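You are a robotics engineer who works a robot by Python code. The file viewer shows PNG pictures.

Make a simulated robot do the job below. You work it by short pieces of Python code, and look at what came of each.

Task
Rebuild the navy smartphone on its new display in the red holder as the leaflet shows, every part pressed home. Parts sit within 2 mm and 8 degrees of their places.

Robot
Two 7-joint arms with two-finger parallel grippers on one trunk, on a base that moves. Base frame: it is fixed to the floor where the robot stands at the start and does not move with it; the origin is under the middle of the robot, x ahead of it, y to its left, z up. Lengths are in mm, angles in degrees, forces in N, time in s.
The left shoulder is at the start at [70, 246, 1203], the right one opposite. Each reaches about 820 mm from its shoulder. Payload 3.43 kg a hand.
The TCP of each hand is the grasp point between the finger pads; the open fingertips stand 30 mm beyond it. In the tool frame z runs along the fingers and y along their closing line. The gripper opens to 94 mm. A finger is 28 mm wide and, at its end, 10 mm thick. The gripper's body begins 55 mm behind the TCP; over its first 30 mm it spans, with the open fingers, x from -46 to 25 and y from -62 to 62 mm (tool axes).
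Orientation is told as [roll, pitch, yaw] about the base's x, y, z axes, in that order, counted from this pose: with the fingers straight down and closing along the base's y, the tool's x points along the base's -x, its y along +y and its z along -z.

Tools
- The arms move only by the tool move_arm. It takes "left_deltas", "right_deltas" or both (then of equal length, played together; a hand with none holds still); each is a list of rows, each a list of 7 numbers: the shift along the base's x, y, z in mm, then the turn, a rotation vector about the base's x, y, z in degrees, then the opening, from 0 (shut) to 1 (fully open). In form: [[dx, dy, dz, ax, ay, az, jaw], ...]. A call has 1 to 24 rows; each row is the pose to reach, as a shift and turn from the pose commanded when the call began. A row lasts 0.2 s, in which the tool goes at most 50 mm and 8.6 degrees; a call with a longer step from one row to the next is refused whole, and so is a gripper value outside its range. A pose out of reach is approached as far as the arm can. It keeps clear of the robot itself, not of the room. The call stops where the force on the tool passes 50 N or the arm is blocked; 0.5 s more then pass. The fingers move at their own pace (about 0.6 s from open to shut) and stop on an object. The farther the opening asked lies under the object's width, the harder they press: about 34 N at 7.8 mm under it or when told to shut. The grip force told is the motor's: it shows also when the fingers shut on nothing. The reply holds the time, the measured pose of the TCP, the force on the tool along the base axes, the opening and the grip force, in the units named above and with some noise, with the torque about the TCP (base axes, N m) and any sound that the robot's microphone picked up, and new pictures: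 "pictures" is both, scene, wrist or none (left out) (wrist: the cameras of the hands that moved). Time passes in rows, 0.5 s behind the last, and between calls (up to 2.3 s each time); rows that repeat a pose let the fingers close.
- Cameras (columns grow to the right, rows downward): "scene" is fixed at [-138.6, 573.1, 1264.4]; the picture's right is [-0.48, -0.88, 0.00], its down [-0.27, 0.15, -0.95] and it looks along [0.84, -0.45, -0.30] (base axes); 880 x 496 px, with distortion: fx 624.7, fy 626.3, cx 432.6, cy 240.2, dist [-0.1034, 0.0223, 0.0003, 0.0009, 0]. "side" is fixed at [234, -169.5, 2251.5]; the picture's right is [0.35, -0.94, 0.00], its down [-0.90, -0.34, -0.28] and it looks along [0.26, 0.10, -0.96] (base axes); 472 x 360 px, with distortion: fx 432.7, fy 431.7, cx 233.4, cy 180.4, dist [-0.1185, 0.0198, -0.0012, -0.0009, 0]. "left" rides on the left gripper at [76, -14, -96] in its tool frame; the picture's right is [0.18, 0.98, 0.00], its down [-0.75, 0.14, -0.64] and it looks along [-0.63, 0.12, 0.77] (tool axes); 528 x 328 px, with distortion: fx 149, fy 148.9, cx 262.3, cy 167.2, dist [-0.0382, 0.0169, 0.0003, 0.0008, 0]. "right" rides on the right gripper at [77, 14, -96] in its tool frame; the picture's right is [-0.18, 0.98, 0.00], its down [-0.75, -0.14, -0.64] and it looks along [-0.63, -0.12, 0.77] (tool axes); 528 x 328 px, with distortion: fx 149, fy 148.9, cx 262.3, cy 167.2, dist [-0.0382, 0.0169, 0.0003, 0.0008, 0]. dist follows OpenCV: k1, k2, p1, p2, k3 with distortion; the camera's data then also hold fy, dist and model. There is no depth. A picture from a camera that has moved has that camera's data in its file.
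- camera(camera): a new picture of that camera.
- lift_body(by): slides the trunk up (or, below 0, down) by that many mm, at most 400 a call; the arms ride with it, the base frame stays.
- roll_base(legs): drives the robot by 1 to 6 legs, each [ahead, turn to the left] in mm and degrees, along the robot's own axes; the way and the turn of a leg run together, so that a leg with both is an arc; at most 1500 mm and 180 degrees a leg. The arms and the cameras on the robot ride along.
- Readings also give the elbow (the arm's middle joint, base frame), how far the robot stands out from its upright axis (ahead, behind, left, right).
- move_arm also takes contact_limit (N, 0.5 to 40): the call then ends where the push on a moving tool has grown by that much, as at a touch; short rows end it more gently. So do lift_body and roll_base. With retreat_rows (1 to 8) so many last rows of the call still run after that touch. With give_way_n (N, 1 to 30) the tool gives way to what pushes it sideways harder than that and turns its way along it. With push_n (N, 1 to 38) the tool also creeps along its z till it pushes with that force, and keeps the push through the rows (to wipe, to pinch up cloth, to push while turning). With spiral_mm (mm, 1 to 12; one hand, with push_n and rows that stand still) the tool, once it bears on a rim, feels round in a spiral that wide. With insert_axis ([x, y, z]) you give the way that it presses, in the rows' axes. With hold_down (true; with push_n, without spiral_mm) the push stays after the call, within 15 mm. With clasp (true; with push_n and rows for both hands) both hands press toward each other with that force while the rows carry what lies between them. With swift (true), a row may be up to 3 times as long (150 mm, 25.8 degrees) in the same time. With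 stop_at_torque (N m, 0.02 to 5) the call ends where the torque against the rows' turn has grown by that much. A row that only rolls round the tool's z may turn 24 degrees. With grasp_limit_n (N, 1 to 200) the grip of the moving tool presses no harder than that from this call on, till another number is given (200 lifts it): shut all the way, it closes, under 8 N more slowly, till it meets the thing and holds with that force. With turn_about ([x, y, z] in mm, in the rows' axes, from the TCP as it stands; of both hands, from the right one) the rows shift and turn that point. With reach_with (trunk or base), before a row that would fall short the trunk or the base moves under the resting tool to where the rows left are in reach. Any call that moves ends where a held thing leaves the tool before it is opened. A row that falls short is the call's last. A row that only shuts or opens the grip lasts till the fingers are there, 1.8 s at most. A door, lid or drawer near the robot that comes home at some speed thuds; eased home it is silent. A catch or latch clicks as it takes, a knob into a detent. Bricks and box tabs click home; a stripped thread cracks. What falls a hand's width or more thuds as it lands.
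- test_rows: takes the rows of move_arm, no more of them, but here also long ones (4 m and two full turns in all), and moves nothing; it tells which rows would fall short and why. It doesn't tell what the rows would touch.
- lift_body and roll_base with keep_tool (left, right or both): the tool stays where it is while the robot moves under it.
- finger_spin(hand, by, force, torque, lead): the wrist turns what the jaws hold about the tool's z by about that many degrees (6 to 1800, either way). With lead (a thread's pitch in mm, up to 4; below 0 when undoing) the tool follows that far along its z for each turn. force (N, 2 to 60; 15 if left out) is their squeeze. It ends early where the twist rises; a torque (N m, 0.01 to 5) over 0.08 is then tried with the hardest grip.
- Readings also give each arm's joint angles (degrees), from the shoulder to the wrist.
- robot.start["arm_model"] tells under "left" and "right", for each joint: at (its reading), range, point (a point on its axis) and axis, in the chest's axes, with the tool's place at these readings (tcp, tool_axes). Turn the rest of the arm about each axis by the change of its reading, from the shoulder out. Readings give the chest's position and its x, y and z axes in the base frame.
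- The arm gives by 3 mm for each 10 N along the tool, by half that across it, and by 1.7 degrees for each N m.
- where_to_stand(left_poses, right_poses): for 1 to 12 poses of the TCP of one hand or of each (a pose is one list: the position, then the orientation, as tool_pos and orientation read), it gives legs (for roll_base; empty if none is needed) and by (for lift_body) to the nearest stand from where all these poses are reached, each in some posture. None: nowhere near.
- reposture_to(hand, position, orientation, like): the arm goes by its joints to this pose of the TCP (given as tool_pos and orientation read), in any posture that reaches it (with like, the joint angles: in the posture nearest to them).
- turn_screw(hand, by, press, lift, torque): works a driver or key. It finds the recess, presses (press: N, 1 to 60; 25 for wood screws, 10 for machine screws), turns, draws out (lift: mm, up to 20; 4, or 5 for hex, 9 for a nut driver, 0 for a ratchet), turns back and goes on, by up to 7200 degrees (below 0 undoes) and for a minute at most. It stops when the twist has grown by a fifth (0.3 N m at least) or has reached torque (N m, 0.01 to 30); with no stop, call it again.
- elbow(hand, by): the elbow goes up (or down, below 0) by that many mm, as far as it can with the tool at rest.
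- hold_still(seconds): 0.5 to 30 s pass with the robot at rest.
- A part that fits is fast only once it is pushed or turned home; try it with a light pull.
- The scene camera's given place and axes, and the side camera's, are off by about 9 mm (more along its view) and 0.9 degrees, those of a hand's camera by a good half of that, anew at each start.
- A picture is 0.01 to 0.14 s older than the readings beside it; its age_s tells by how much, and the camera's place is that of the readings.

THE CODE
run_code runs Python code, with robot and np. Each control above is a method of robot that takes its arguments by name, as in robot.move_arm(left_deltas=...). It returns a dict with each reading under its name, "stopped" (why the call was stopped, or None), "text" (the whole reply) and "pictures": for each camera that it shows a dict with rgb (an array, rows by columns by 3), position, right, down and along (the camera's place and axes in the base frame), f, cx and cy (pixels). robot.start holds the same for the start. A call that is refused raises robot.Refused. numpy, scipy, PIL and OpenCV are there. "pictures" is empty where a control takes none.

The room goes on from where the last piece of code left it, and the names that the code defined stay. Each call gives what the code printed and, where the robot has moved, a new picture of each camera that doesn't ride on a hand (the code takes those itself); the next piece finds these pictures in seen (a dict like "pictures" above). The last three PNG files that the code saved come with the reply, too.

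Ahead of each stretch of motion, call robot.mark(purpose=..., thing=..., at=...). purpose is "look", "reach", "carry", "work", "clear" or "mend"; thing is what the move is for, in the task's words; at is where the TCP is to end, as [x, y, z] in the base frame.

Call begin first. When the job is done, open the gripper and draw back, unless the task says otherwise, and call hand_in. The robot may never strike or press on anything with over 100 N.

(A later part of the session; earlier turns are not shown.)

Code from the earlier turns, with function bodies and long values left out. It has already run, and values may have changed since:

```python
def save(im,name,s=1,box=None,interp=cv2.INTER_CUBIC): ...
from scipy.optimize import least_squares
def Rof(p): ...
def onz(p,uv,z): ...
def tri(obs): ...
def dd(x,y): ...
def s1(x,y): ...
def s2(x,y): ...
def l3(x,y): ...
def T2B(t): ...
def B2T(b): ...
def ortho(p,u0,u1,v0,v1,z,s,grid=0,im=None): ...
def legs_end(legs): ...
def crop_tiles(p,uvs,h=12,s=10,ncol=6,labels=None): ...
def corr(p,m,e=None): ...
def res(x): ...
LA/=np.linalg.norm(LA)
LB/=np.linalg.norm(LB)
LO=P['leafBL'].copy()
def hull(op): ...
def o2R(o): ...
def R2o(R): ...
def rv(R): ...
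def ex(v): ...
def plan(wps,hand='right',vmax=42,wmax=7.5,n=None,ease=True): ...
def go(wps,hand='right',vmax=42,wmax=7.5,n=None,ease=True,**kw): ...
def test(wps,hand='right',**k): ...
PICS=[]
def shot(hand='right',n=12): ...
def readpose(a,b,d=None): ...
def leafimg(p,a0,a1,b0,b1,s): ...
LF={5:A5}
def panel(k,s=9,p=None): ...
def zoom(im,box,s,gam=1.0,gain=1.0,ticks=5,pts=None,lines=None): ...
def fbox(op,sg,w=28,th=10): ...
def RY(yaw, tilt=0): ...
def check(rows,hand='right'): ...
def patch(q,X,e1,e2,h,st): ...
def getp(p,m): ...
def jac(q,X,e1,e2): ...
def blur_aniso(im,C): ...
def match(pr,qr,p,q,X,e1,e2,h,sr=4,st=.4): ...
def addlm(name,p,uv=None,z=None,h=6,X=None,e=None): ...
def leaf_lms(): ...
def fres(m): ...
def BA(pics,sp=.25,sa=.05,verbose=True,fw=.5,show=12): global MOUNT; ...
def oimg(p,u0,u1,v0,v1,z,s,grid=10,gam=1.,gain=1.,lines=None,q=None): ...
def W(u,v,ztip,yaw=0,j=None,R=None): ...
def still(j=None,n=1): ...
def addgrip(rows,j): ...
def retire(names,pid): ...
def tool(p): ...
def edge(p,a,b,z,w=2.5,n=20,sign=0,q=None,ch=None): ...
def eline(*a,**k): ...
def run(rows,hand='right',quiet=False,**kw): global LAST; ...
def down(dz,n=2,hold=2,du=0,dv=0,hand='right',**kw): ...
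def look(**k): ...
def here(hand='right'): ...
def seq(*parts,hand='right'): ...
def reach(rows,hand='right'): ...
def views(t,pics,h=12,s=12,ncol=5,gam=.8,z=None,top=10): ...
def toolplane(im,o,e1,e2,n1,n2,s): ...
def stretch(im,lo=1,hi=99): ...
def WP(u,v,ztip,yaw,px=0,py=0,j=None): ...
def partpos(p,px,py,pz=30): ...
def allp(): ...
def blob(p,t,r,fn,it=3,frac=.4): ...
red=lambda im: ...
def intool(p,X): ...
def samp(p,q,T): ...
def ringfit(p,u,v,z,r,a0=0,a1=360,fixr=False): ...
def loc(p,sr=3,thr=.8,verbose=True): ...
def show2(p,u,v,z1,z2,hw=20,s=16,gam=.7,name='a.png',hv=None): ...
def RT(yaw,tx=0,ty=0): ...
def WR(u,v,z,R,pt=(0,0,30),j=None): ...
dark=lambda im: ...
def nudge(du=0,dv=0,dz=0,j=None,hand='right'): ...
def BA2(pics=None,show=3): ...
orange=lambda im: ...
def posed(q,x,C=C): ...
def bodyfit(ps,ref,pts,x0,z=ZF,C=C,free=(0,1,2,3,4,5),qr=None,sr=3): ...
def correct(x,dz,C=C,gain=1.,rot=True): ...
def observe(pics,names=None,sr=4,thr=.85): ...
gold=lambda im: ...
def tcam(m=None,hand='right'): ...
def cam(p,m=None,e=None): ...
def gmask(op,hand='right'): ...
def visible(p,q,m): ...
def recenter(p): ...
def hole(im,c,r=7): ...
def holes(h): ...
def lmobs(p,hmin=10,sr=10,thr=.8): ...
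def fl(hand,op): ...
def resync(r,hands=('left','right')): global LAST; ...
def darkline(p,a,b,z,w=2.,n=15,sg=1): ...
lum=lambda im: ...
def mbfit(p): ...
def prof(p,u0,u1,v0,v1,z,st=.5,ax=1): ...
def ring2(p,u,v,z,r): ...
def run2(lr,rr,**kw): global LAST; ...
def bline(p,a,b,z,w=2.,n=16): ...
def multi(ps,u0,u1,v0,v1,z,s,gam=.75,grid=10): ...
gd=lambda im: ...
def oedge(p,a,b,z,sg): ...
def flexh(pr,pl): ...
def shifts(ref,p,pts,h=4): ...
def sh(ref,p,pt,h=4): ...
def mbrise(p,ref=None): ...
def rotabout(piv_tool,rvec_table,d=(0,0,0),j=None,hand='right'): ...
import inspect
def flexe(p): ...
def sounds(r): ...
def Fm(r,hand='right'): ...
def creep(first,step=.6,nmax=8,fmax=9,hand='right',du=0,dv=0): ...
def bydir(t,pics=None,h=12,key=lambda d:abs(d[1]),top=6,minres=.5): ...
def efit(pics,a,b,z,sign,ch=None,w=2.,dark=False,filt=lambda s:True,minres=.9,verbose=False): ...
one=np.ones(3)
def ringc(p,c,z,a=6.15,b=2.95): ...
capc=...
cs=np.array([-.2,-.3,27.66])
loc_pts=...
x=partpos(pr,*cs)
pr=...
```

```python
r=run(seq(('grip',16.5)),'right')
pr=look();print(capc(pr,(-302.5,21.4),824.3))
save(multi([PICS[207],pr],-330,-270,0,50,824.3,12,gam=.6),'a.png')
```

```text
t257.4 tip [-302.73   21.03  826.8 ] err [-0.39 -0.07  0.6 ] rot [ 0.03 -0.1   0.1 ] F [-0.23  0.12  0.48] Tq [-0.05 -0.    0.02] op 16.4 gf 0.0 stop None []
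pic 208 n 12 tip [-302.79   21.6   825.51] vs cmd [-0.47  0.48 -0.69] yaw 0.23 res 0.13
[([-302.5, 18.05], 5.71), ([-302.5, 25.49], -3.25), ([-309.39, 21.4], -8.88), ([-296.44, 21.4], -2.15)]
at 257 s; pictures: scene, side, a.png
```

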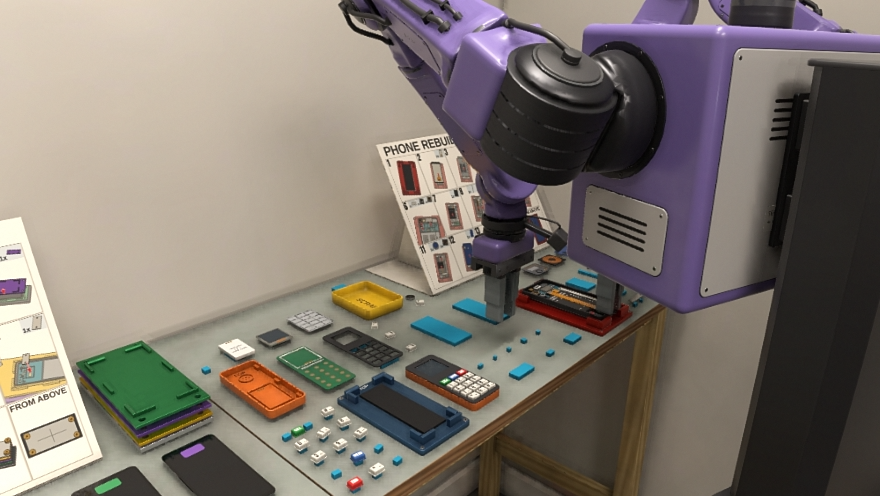

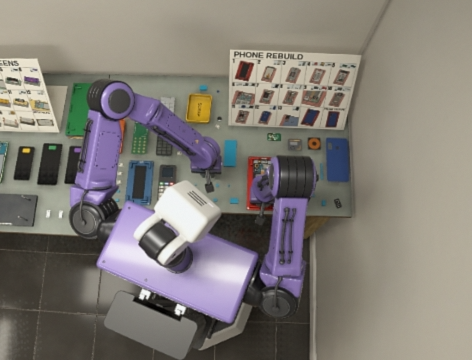

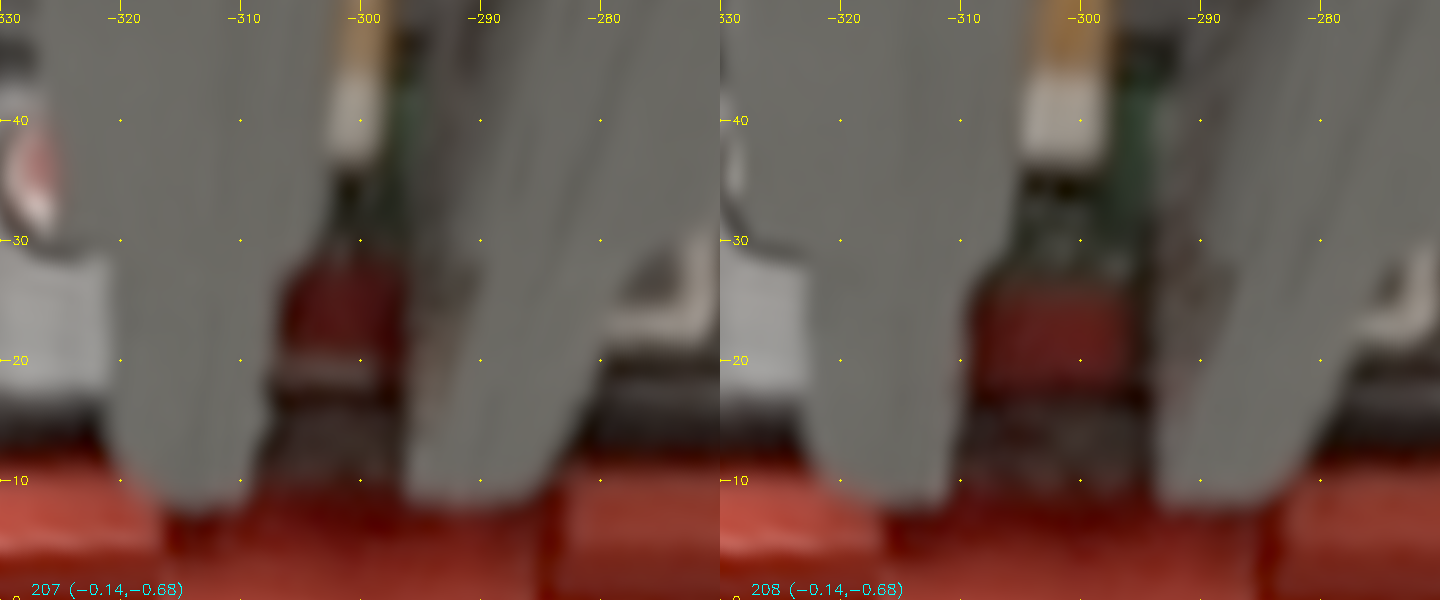

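```python
Rt=RT(0.2,3,0)
robot.mark(purpose='work',thing='red cap',at=[float(x) for x in WR(-303,18.8,823.3,Rt,(14,0,30),0)[0]])
rows=seq(([nudge(0,1,2,14)],dict(n=1)),([WR(-303,18.8,826.8,Rt,(14,0,30),0)],dict(n=2)),('hold',1))
r=run(rows,'right',grasp_limit_n=200)
pr=look();print(partpos(pr,14,0,30),capc(pr,(-302.5,21.4),824.3))
save(multi([pr],-330,-270,0,50,824.3,12,gam=.6),'a.png')
```

```text
t258.5 tip [-303.24   32.14  827.74] err [-0.24 -0.59  0.21] rot [-0.13  0.06  0.29] F [-0.25 -0.13 -0.4 ] Tq [-0.05  0.02  0.01] op 0.0 gf 26.9 stop None []
pic 209 n 12 tip [-303.23   32.92  827.31] vs cmd [-0.23  0.22 -0.22] yaw 0.45 res 0.13
[-303.11   18.94  826.61] [([-302.5, 17.41], 1.31), ([-302.5, 23.55], -2.3), ([-309.6, 21.4], 6.93), ([-295.94, 21.4], -4.24)]
at 258 s; pictures: scene, side, a.png
```

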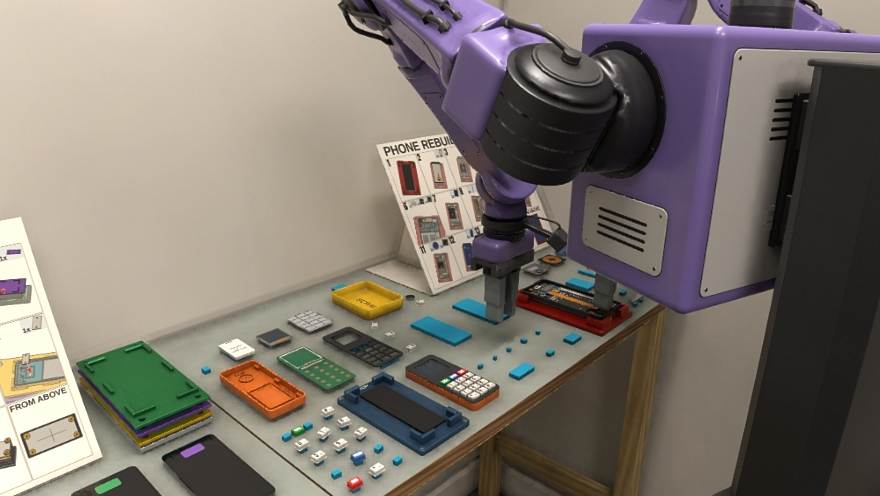

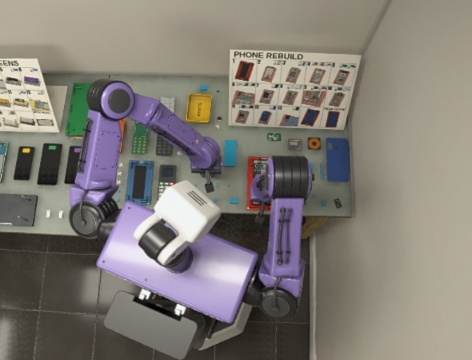

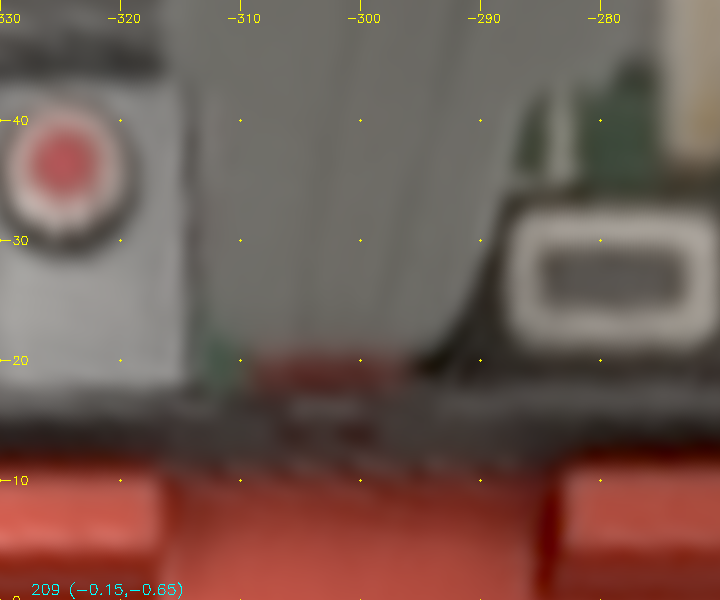

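```python
r=creep(4.2,.7,5,7,dv=-.2)
pr=look();print(partpos(pr,14,0,30))
save(multi([pr],-330,-270,0,50,823.3,12,gam=.6),'a.png')
```

```text
t259.1 tip [-303.6    32.53  823.74] err [-0.65 -0.05  0.41] rot [-0.19 -0.06  0.29] F [1.6  1.06 4.  ] Tq [-0.05 -0.04  0.04] op 0.0 gf 26.1 stop None ['heard: snap']
pic 210 n 11 tip [-303.25   33.14  824.21] vs cmd [-0.28  0.57  0.88] yaw 0.44 res 0.13
[-303.15   19.16  823.49]
at 259 s; pictures: scene, side, a.png
```

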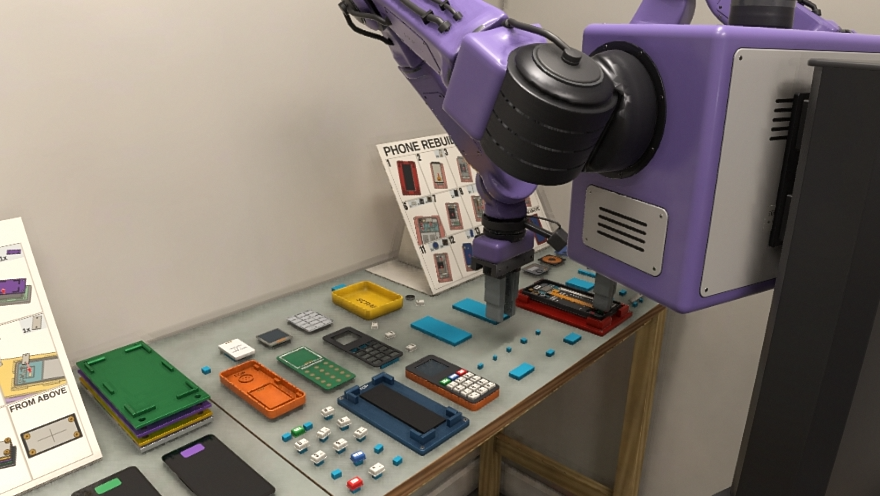

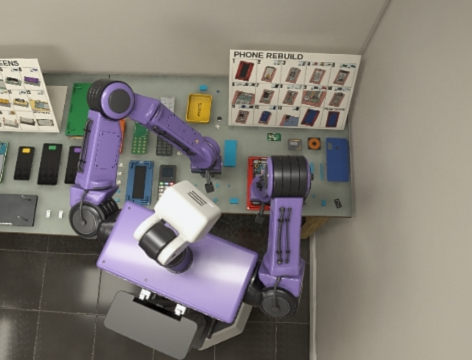

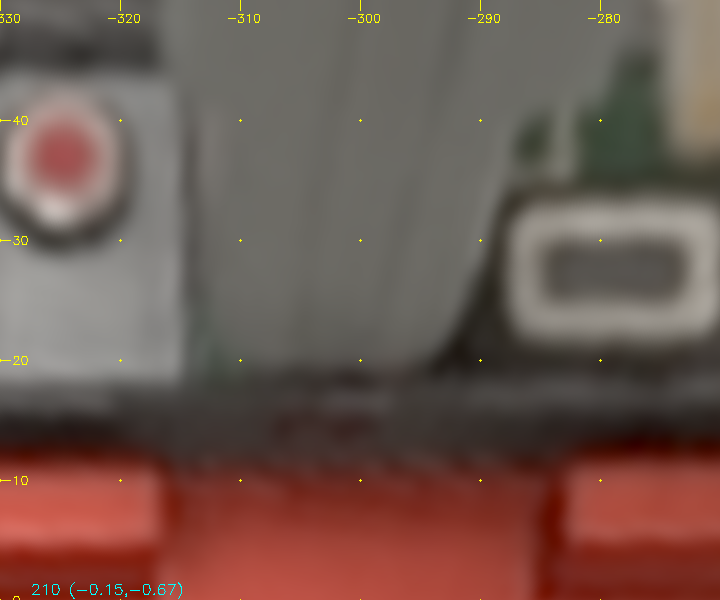

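```python
im=np.hstack([panel(10,9),panel(11,9)]);save(im,'a.png')
ps=bydir(np.array((-190,243,808)),h=20,key=lambda d:-np.hypot(d[0],d[1]),minres=.4,top=8)
save(views((-190,243,808),allp(),32,6,4,top=8,gam=.6),'b.png')
```

```text
[(3, array([0.63, 0.19]), np.float64(1.27)), (0, array([0.73, 0.32]), np.float64(0.82)), (75, array([-0.91, -0.09]), np.float64(0.65)), (77, array([-0.91, -0.09]), np.float64(0.65)), (2, array([1.06, 0.19]), np.float64(0.74)), (98, array([-0.53, -1.17]), np.float64(0.55)), (103, array([-0.54, -1.19]), np.float64(0.55)), (119, array([-0.75, -1.1 ]), np.float64(0.58)), (123, array([-0.76, -1.13]), np.float64(0.58)), (121, array([-0.77, -1.14]), np.float64(0.58)), (122, array([-0.78, -1.15]), np.float64(0.58)), (125, array([-0.77, -1.15]), np.float64(0.59)), (51, array([-0.94, -1.1 ]), np.float64(0.49)), (54, array([-0.96, -1.13]), np.float64(0.49)), (52, array([-0.98, -1.16]), np.float64(0.49)), (57, array([-0.98, -1.17]), np.float64(0.49)), (56, array([-0.99, -1.18]), np.float64(0.49)), (55, array([-1.  , -1.18]), np.float64(0.49)), (53, array([-1.  , -1.18]), np.float64(0.49)), (58, array([-1. , -1.2]), np.float64(0.49)), (170, array([-0.85, -1.31]), np.float64(0.48)), (171, array([-0.86, -1.32]), np.float64(0.47)), (10, array([-1.44, -0.7 ]), np.float64(0.53)), (29, array([-1.44, -1.26]), np.float64(0.52))]
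at 259 s; pictures: a.png, b.png
```

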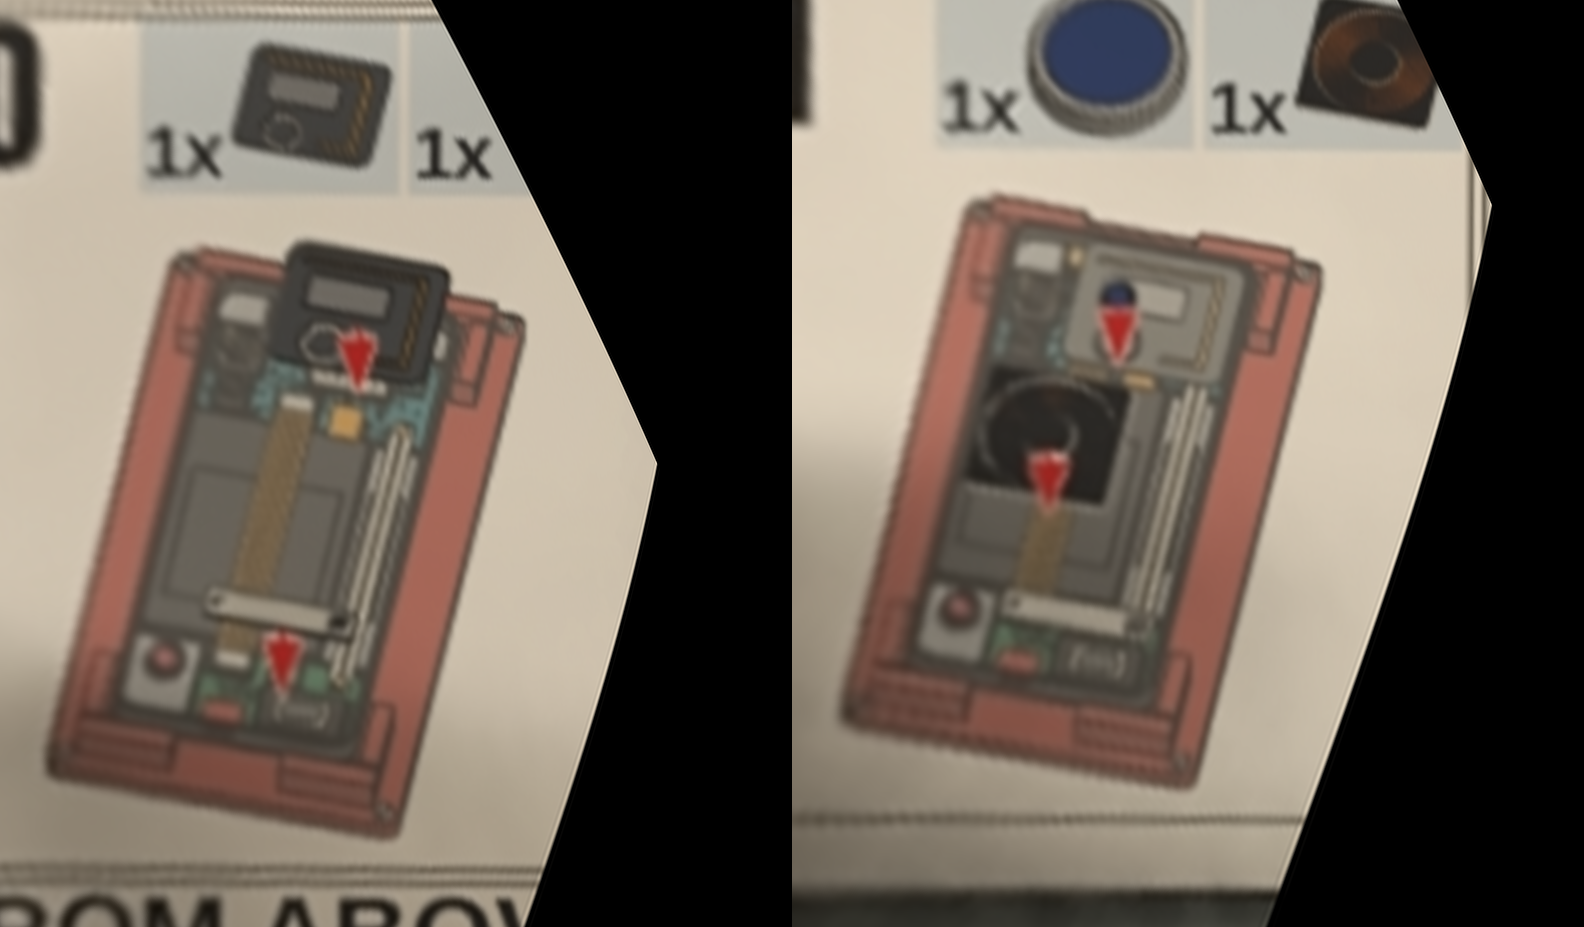

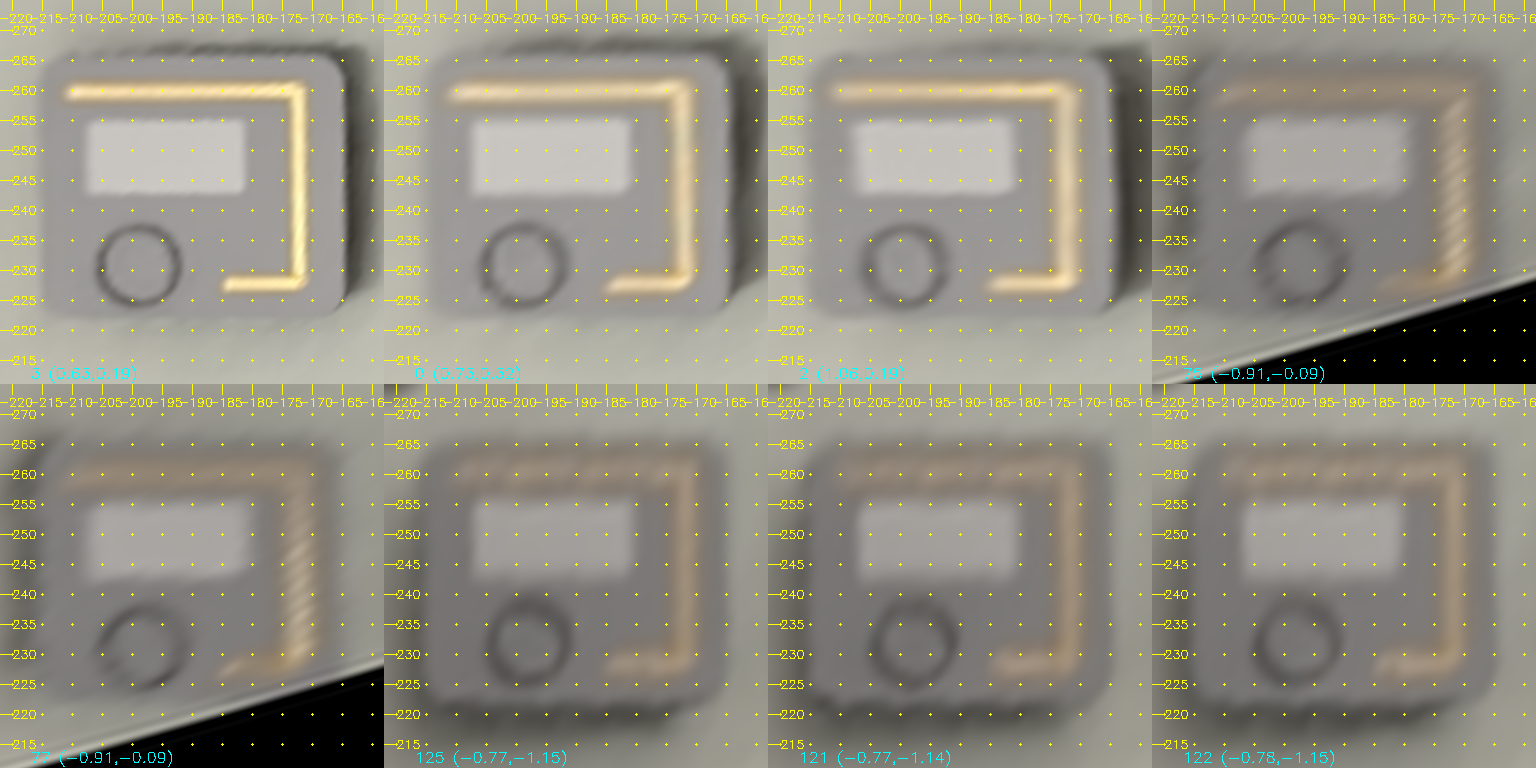

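```python
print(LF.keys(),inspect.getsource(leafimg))
def lfbest(a,b,h=30,top=5):
    out=[]
    for p in allp():
        try:
            q=cam(p);X=leafpt(a,b)
        except Exception as e: print(e);break
    return out
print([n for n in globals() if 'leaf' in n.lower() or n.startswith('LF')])
save(np.hstack([panel(12,9),panel(13,9)]),'a.png')
save(views((-37,215,807),allp(),70,3.2,3,top=6,gam=.6),'b.png')
```

```text
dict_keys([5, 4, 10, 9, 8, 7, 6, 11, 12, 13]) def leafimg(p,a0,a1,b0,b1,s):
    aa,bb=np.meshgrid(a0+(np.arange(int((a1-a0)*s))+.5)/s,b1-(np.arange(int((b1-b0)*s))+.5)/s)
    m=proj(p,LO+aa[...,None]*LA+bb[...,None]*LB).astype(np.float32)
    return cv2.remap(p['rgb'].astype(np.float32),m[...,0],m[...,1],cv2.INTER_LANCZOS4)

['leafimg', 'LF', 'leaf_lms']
at 259 s; pictures: a.png, b.png
```

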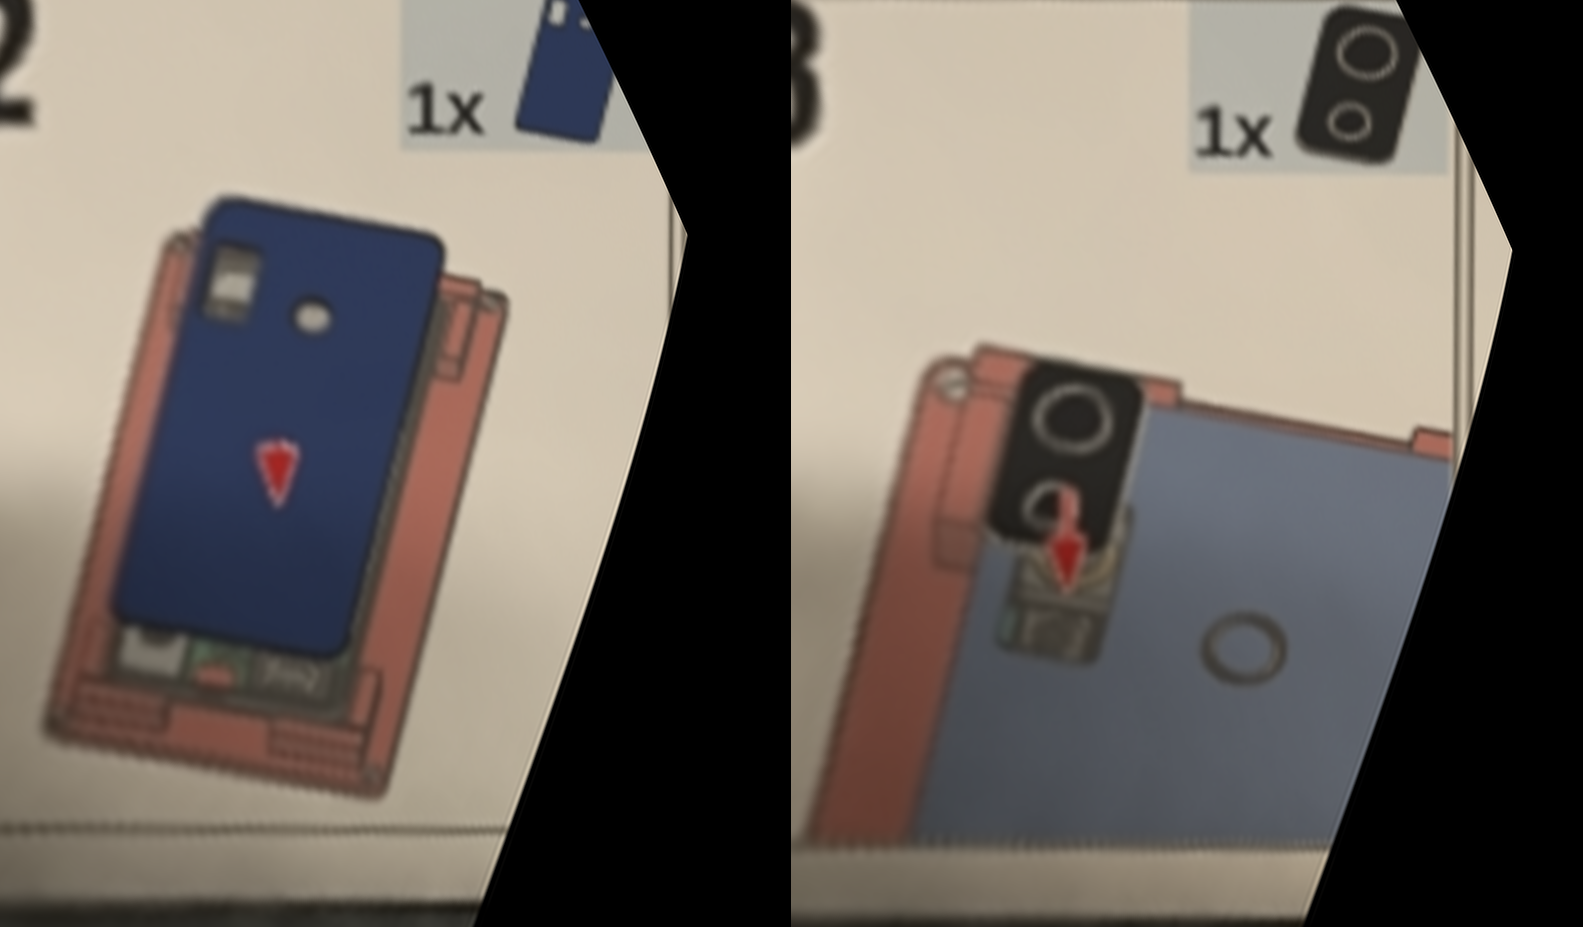

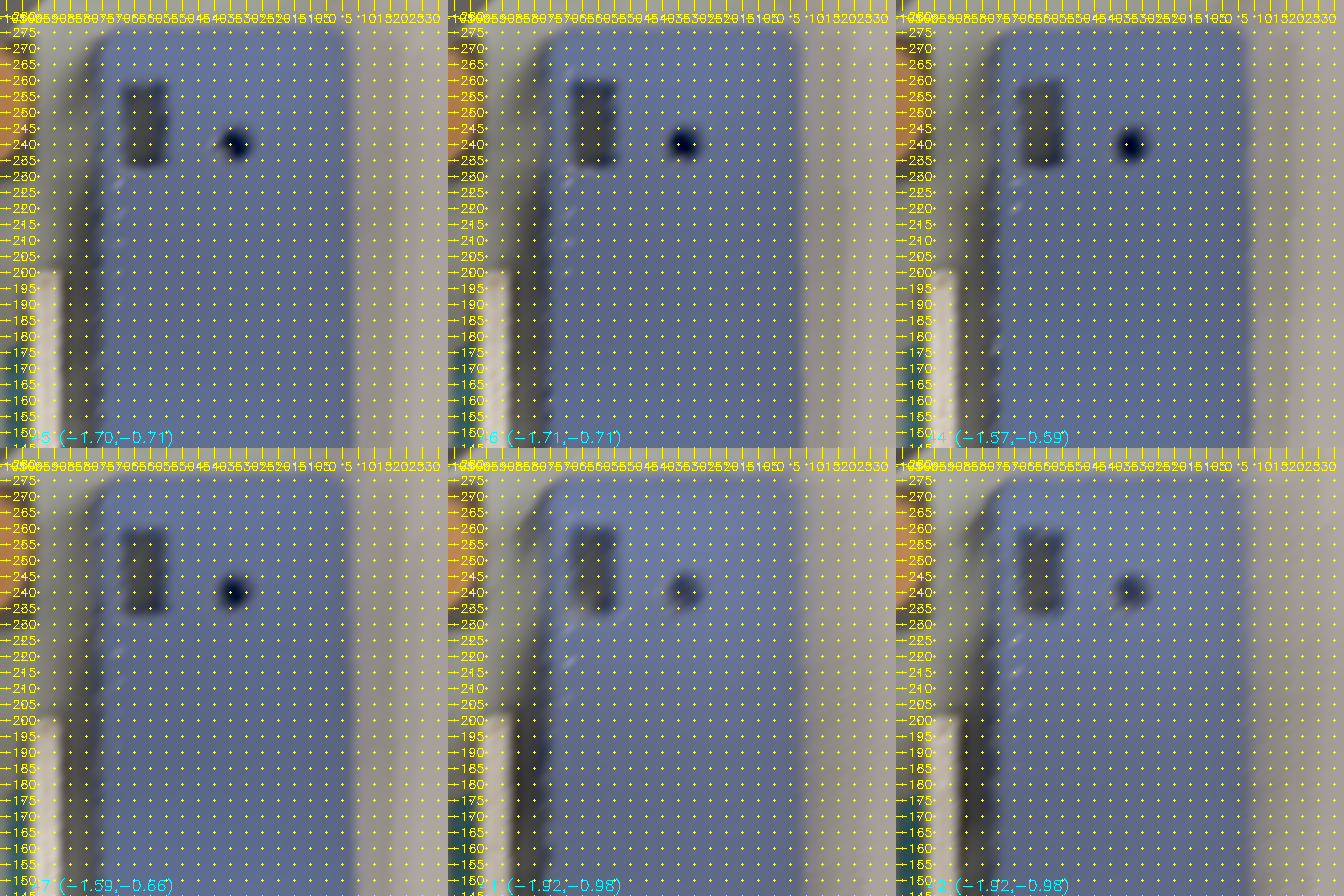

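```python
ps=bydir(np.array((-36,239,808)),h=8,key=lambda d:-np.hypot(d[0],d[1]),minres=.3,top=6)
save(views((-40,245,807.5),allp(),40,5,4,top=4,gam=.6) if 0 else multi([ps[0],ps[2],ps[4]],-85,15,195,290,807.5,5.3,gam=.6),'b.png')
P11=panel(11,18);save(zoom(P11,(0,350,1150,1600),1.0,ticks=50) if 0 else P11[350:1600,50:1150],'a.png')
# other pictures that saw panel 11 / from-above
for k in (11,14,15):
    c=(k-1)%5;rw=(k-1)//5;a0=8+80.7*c;b1=277-92*rw;X=LO+(a0+40)*LA+(b1-50)*LB;o=[]
    for p in allp():
        q=cam(p)
        if (X-q['position'])@q['along']<20 or not visible(p,q,patch(q,X,LA,LB,10,5)): continue
        o.append((round(abs(np.linalg.det(jac(q,X,LA,LB)))**.5,2),p['id']))
    print(k,sorted(o)[::-1][:8])
```

```text
[(44, array([-1.58, -0.73]), np.float64(0.5)), (47, array([-1.6, -0.8]), np.float64(0.49)), (74, array([-1.45, -1.22]), np.float64(0.35)), (98, array([-1.52, -1.14]), np.float64(0.67)), (45, array([-1.72, -0.86]), np.float64(0.5)), (46, array([-1.72, -0.87]), np.float64(0.5)), (103, array([-1.55, -1.16]), np.float64(0.68)), (105, array([-1.59, -1.19]), np.float64(0.69)), (100, array([-1.59, -1.19]), np.float64(0.69)), (106, array([-1.61, -1.21]), np.float64(0.69)), (101, array([-1.61, -1.21]), np.float64(0.69)), (102, array([-1.61, -1.21]), np.float64(0.69)), (119, array([-1.73, -1.07]), np.float64(0.78)), (123, array([-1.76, -1.1 ]), np.float64(0.78)), (121, array([-1.78, -1.11]), np.float64(0.79)), (122, array([-1.8 , -1.12]), np.float64(0.8)), (125, array([-1.8 , -1.13]), np.float64(0.8)), (39, array([-1.82, -1.1 ]), np.float64(0.45))]
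11 [(np.float64(1.67), 7), (np.float64(1.56), 111), (np.float64(1.26), 6), (np.float64(0.87), 140), (np.float64(0.87), 139), (np.float64(0.82), 137), (np.float64(0.79), 154), (np.float64(0.79), 153)]
Traceback (most recent call last):
  File "code210", line 10, in <module>
    o.append((round(abs(np.linalg.det(jac(q,X,LA,LB)))**.5,2),p['id']))
                                                              ~^^^^^^
KeyError: 'id'
at 259 s; pictures: b.png, a.png
```

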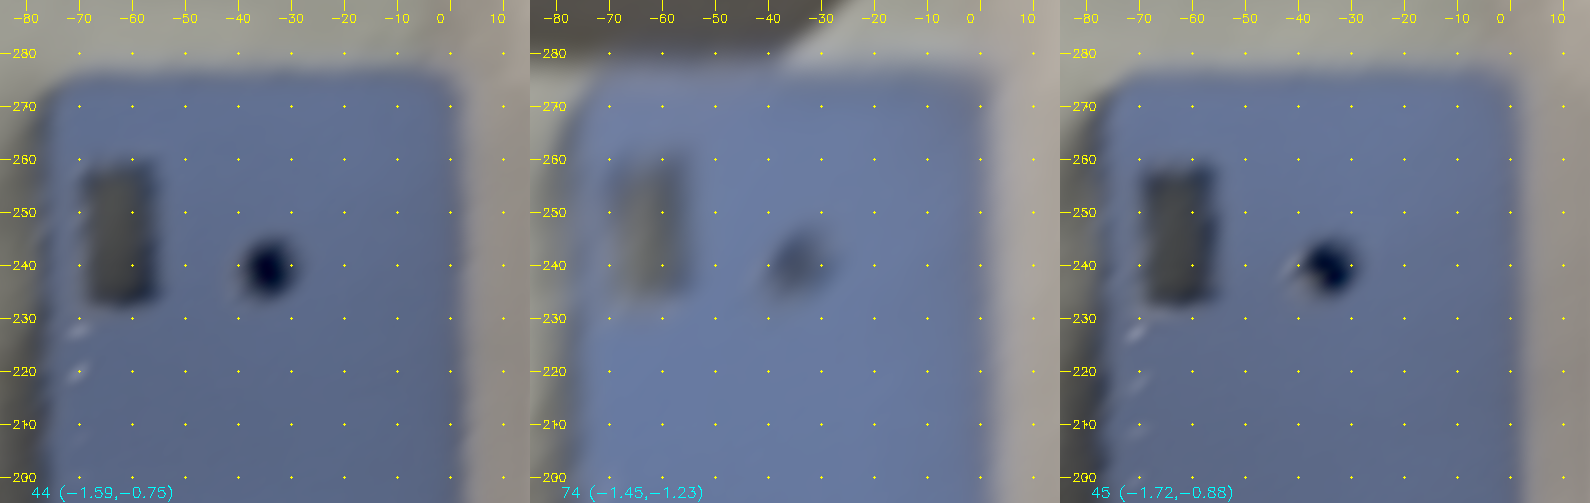

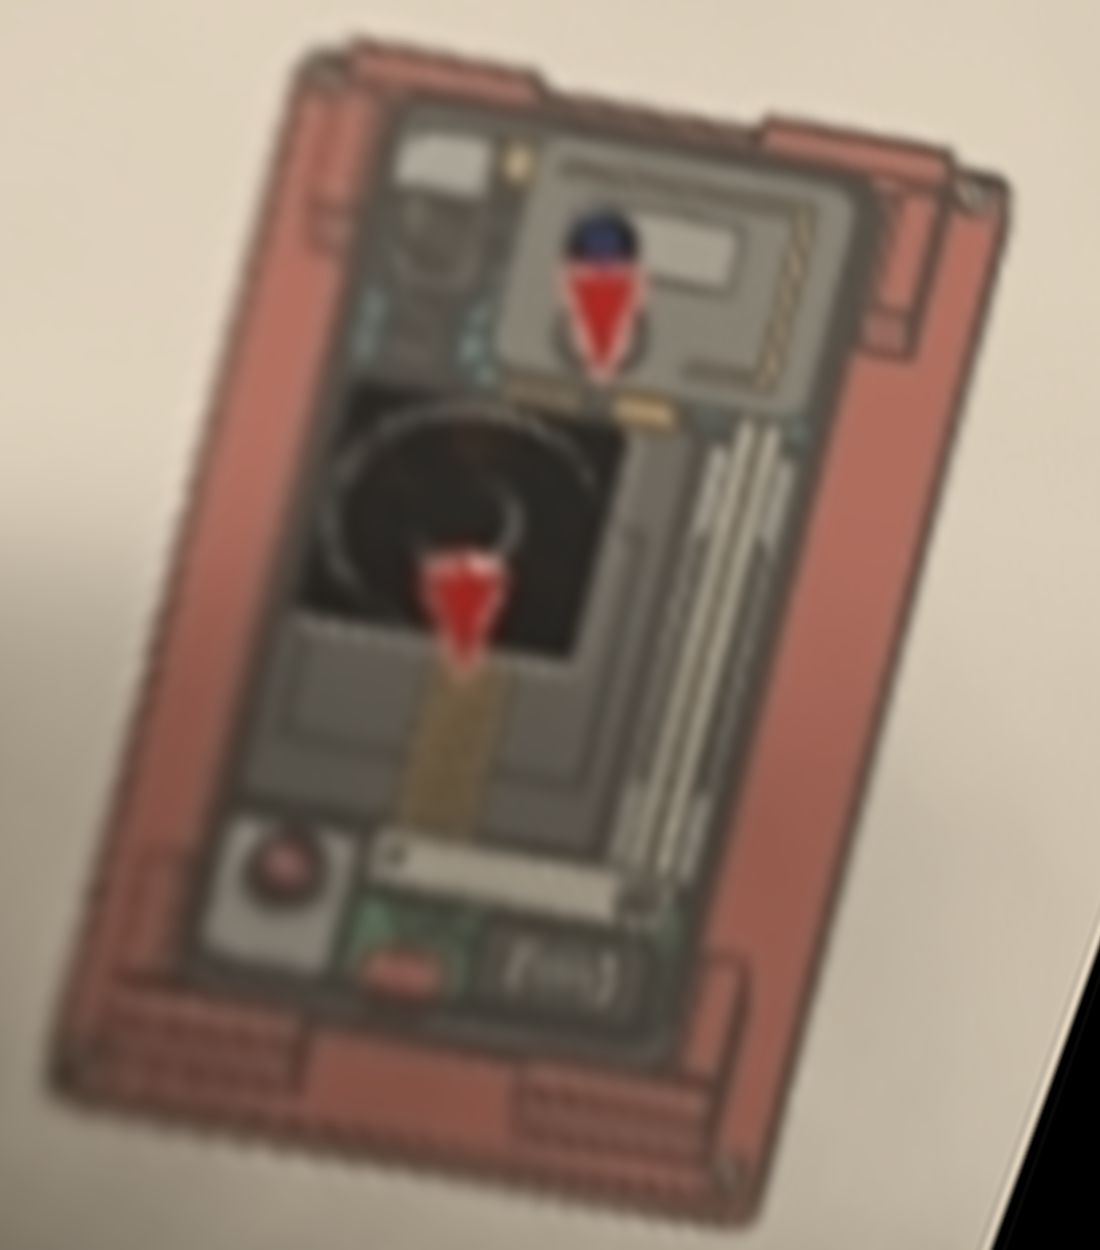

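```python
kp=[((-350.2,188.7,807.9),(325,68)),((-248,187.9,808.2),(972,196)),((-246.55,5.7,808.3),(728,1172)),((-325,38,820.8),(284,860)),((-278.4,27.1,823.8),(560,972)),((-302.4,21.3,823.5),(402,971)),((-315.6,169.5,822),(517,162)),((-325.7,153.6,824.8),(438,243)),((-330.7,61,822.3),(283,728)),((-283.4,61,822.3),(583,790)),((-283.7,108.3,822.3),(637,537))]
Xk=np.array([k[0] for k in kp])-[-300,97,820];uk=np.array([k[1] for k in kp],float)
from scipy.spatial.transform import Rotation as Rot
def lp(x,X):
    R=Rot.from_euler('zxz',[x[0],x[1],x[2]],degrees=True).as_matrix();Y=X@R.T;w=1-Y[:,2]*x[6]/1000
    return np.c_[x[3]+x[5]*Y[:,0]/w,x[4]-x[5]*x[7]*Y[:,1]/w]
so=least_squares(lambda x:np.r_[(lp(x,Xk)-uk).ravel(),x[2]*1,x[6]*3,(x[7]-1)*200],[-12,-30,0,520,560,6.4,0,1],loss='soft_l1');print(so.x.round(2));print((lp(so.x,Xk)-uk).round(1).T)
def inv(uv,z):
    s=least_squares(lambda y:(lp(so.x,np.array([[y[0],y[1],z-820]]))[0]-uv),[0,0]);return (s.x+[-300,97]).round(1)
for n,uv,z in[('labTR',(742,228),824.5),('labBR',(728,293),824.5),('goldTR',(807,210),824.5),('goldBR',(768,380),824.5),('goldTL',(560,165),824.5),('goldBL',(686,367),824.5),('ring',(601,335),825),('left1',(530,190),824.5),('left2',(500,320),824.5),('right',(840,280),824.5),('far',(700,158),824.5),('near',(720,402),824.5),('round',(395,856),824),('square',(636,902),824)]: print(n,inv(uv,z))
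PP=[PICS[3],PICS[0],PICS[2],PICS[125],PICS[121],PICS[122],PICS[119],PICS[75],PICS[77],PICS[98],PICS[103]]
for n,a,b,sg in[('labL',(-207.5,245),(-207.5,253),1),('labR',(-181.3,245),(-181.3,253),-1),('labN',(-185,243),(-204,243),1),('labF',(-185,255),(-204,255),-1)]:
    print(n,efit(PP,a,b,808.3,sg,one,2.2,minres=.4))
p=PICS[3]
print([darkline(p,a,b,808.4,2.5,15,-1)[0] for a,b in(((-172.3,232),(-172.3,256)),((-176,259.8),(-206,259.8)),((-175,227.7),(-183,227.7)))])
print([eline(p,a,b,808.3,w=2.5) for a,b in(((-164.5,230),(-164.5,258)),((-215,230),(-215,258)),((-175,266),(-205,266)),((-175,222),(-205,222)))])
save(multi([PICS[3]],-222,-156,214,274,808.3,14,gam=1.2),'a.png')
save(views((-270.5,153.5,820.5),[p for p in PICS[60:] if p['cam']=='right'],12,14,4,top=8),'b.png')
```

```text
[-10.42 -31.17  -2.08 519.61 584.38   6.42  -0.19   1.  ]
[[  0.5  -0.3  -0.1   0.3   0.4   1.3   3.3  -2.6  -3.6  -8.1   0.4]
 [ -1.    1.2  -0.1   5.2  -3.1   0.6   6.3 -10.3   3.3  -1.4  -0.8]]
labTR [-279.5  165.2]
labBR [-279.1  153.2]
goldTR [-270.4  170.6]
goldBR [-269.7  139.2]
goldTL [-309.5  170. ]
goldBL [-282.6  138.7]
ring [-296.7  141.1]
left1 [-313.   164.6]
left2 [-312.6  140.6]
right [-262.7  159.4]
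far [-288.6  176. ]
near [-276.1  133.7]
round [-308.1   41.6]
square [-269.4   41.7]
labL {'pos': np.float64(-206.99), 'z': np.float64(808.28), 'n': 11, 'srange': [-0.87, 1.18], 'res': np.float64(0.09), 'ang': np.float64(-0.06)}
labR {'pos': np.float64(-180.88), 'z': np.float64(808.44), 'n': 11, 'srange': [-0.93, 1.01], 'res': np.float64(0.16), 'ang': np.float64(-0.77)}
labN {'pos': np.float64(242.82), 'z': np.float64(808.13), 'n': 8, 'srange': [-1.15, 0.32], 'res': np.float64(0.08), 'ang': np.float64(0.36)}
labF {'pos': np.float64(254.99), 'z': np.float64(808.07), 'n': 6, 'srange': [-1.18, 0.26], 'res': np.float64(0.08), 'ang': np.float64(0.32)}
[array([-171.95,  244.  ]), array([-191.  ,  259.75]), array([-179. ,  227.8])]
[(array([-164.44,  244.  ]), np.float64(0.27), np.float64(0.07)), (array([-215.24,  244.  ]), np.float64(1.73), np.float64(0.12)), (array([-190.  ,  266.53]), np.float64(0.6), np.float64(0.25)), (array([-190.  ,  222.09]), np.float64(-4.83), np.float64(0.92))]
at 259 s; pictures: a.png, b.png
```

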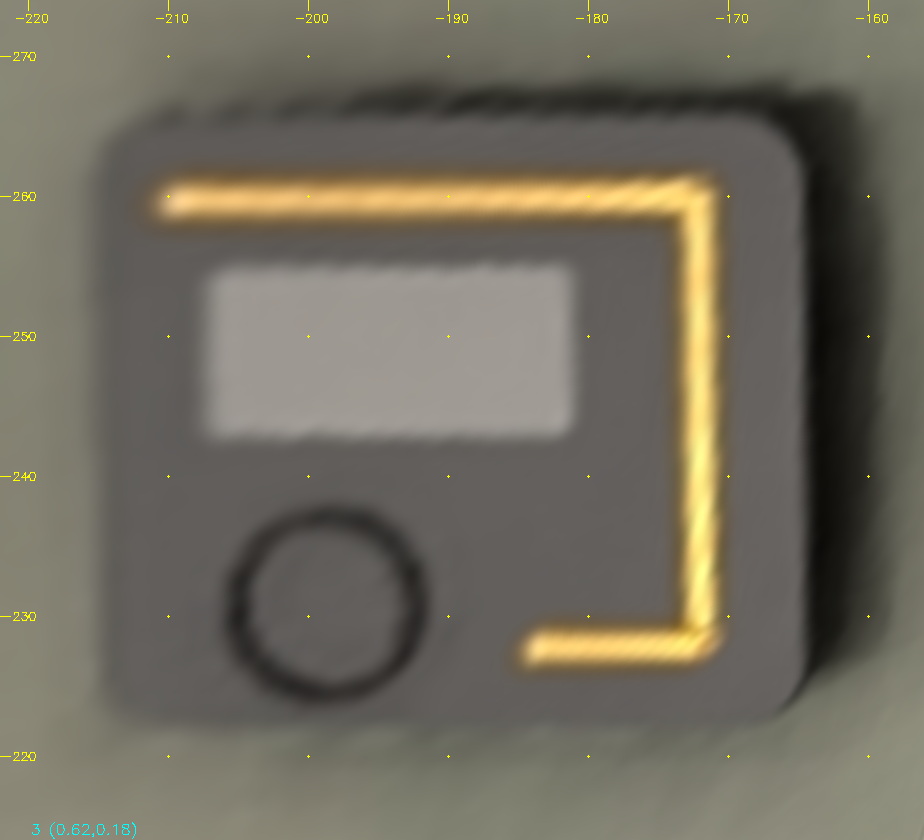

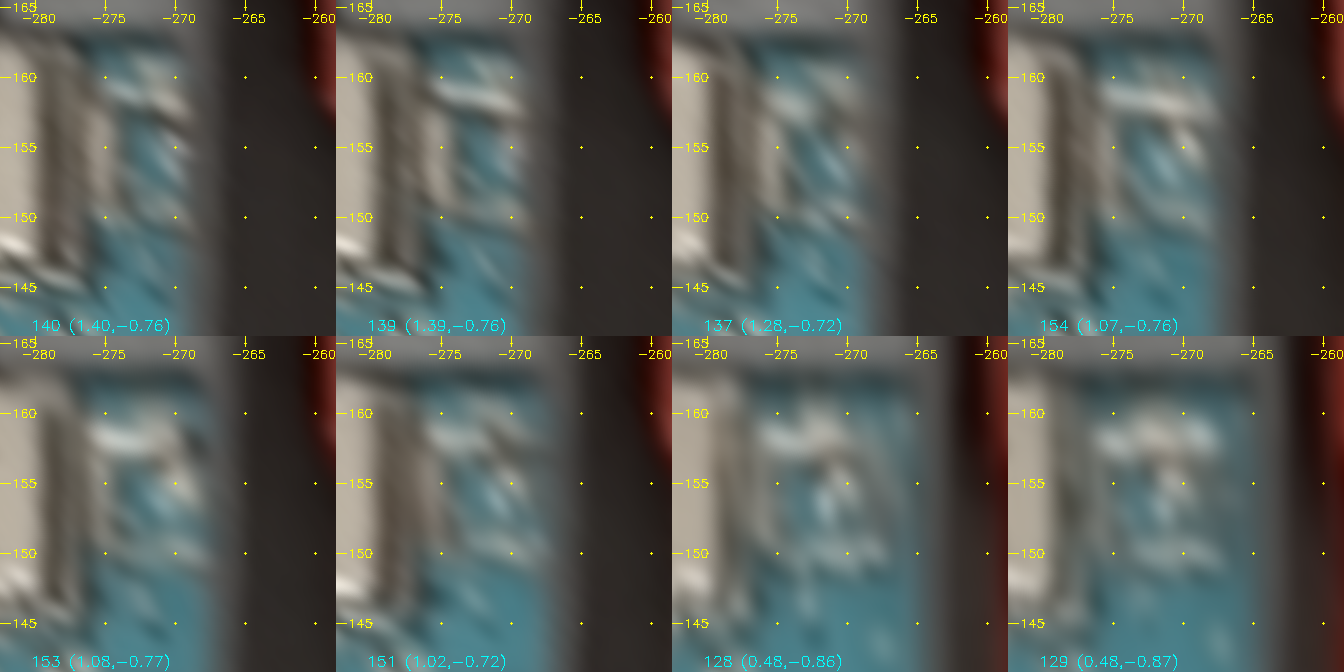

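```python
ps=bydir(np.array((-272,168,825.7)),[p for p in PICS[39:]],h=8,key=lambda d:-np.hypot(d[0],d[1]),minres=.5,top=5)
save(np.vstack([multi(ps[0:7:2],-295,-250,140,190,825.7,9,gam=.55,grid=5),multi([PICS[129],PICS[154],PICS[149],PICS[195]],-295,-250,140,190,825.7,9,gam=.55,grid=5)]),'a.png')
```

```text
[(119, array([-0.25, -0.7 ]), np.float64(0.83)), (123, array([-0.26, -0.72]), np.float64(0.83)), (121, array([-0.26, -0.73]), np.float64(0.84)), (125, array([-0.26, -0.74]), np.float64(0.85)), (122, array([-0.26, -0.74]), np.float64(0.84)), (51, array([-0.45, -0.68]), np.float64(0.79)), (53, array([-0.48, -0.75]), np.float64(0.81)), (55, array([-0.48, -0.75]), np.float64(0.8)), (58, array([-0.48, -0.76]), np.float64(0.79)), (74, array([-0.21, -0.93]), np.float64(0.54)), (126, array([ 0.47, -0.94]), np.float64(0.84)), (60, array([-0.28, -1.09]), np.float64(0.56)), (65, array([-0.29, -1.1 ]), np.float64(0.57)), (128, array([ 0.51, -1.03]), np.float64(0.87)), (129, array([ 0.51, -1.04]), np.float64(0.87))]
at 259 s; pictures: a.png
```

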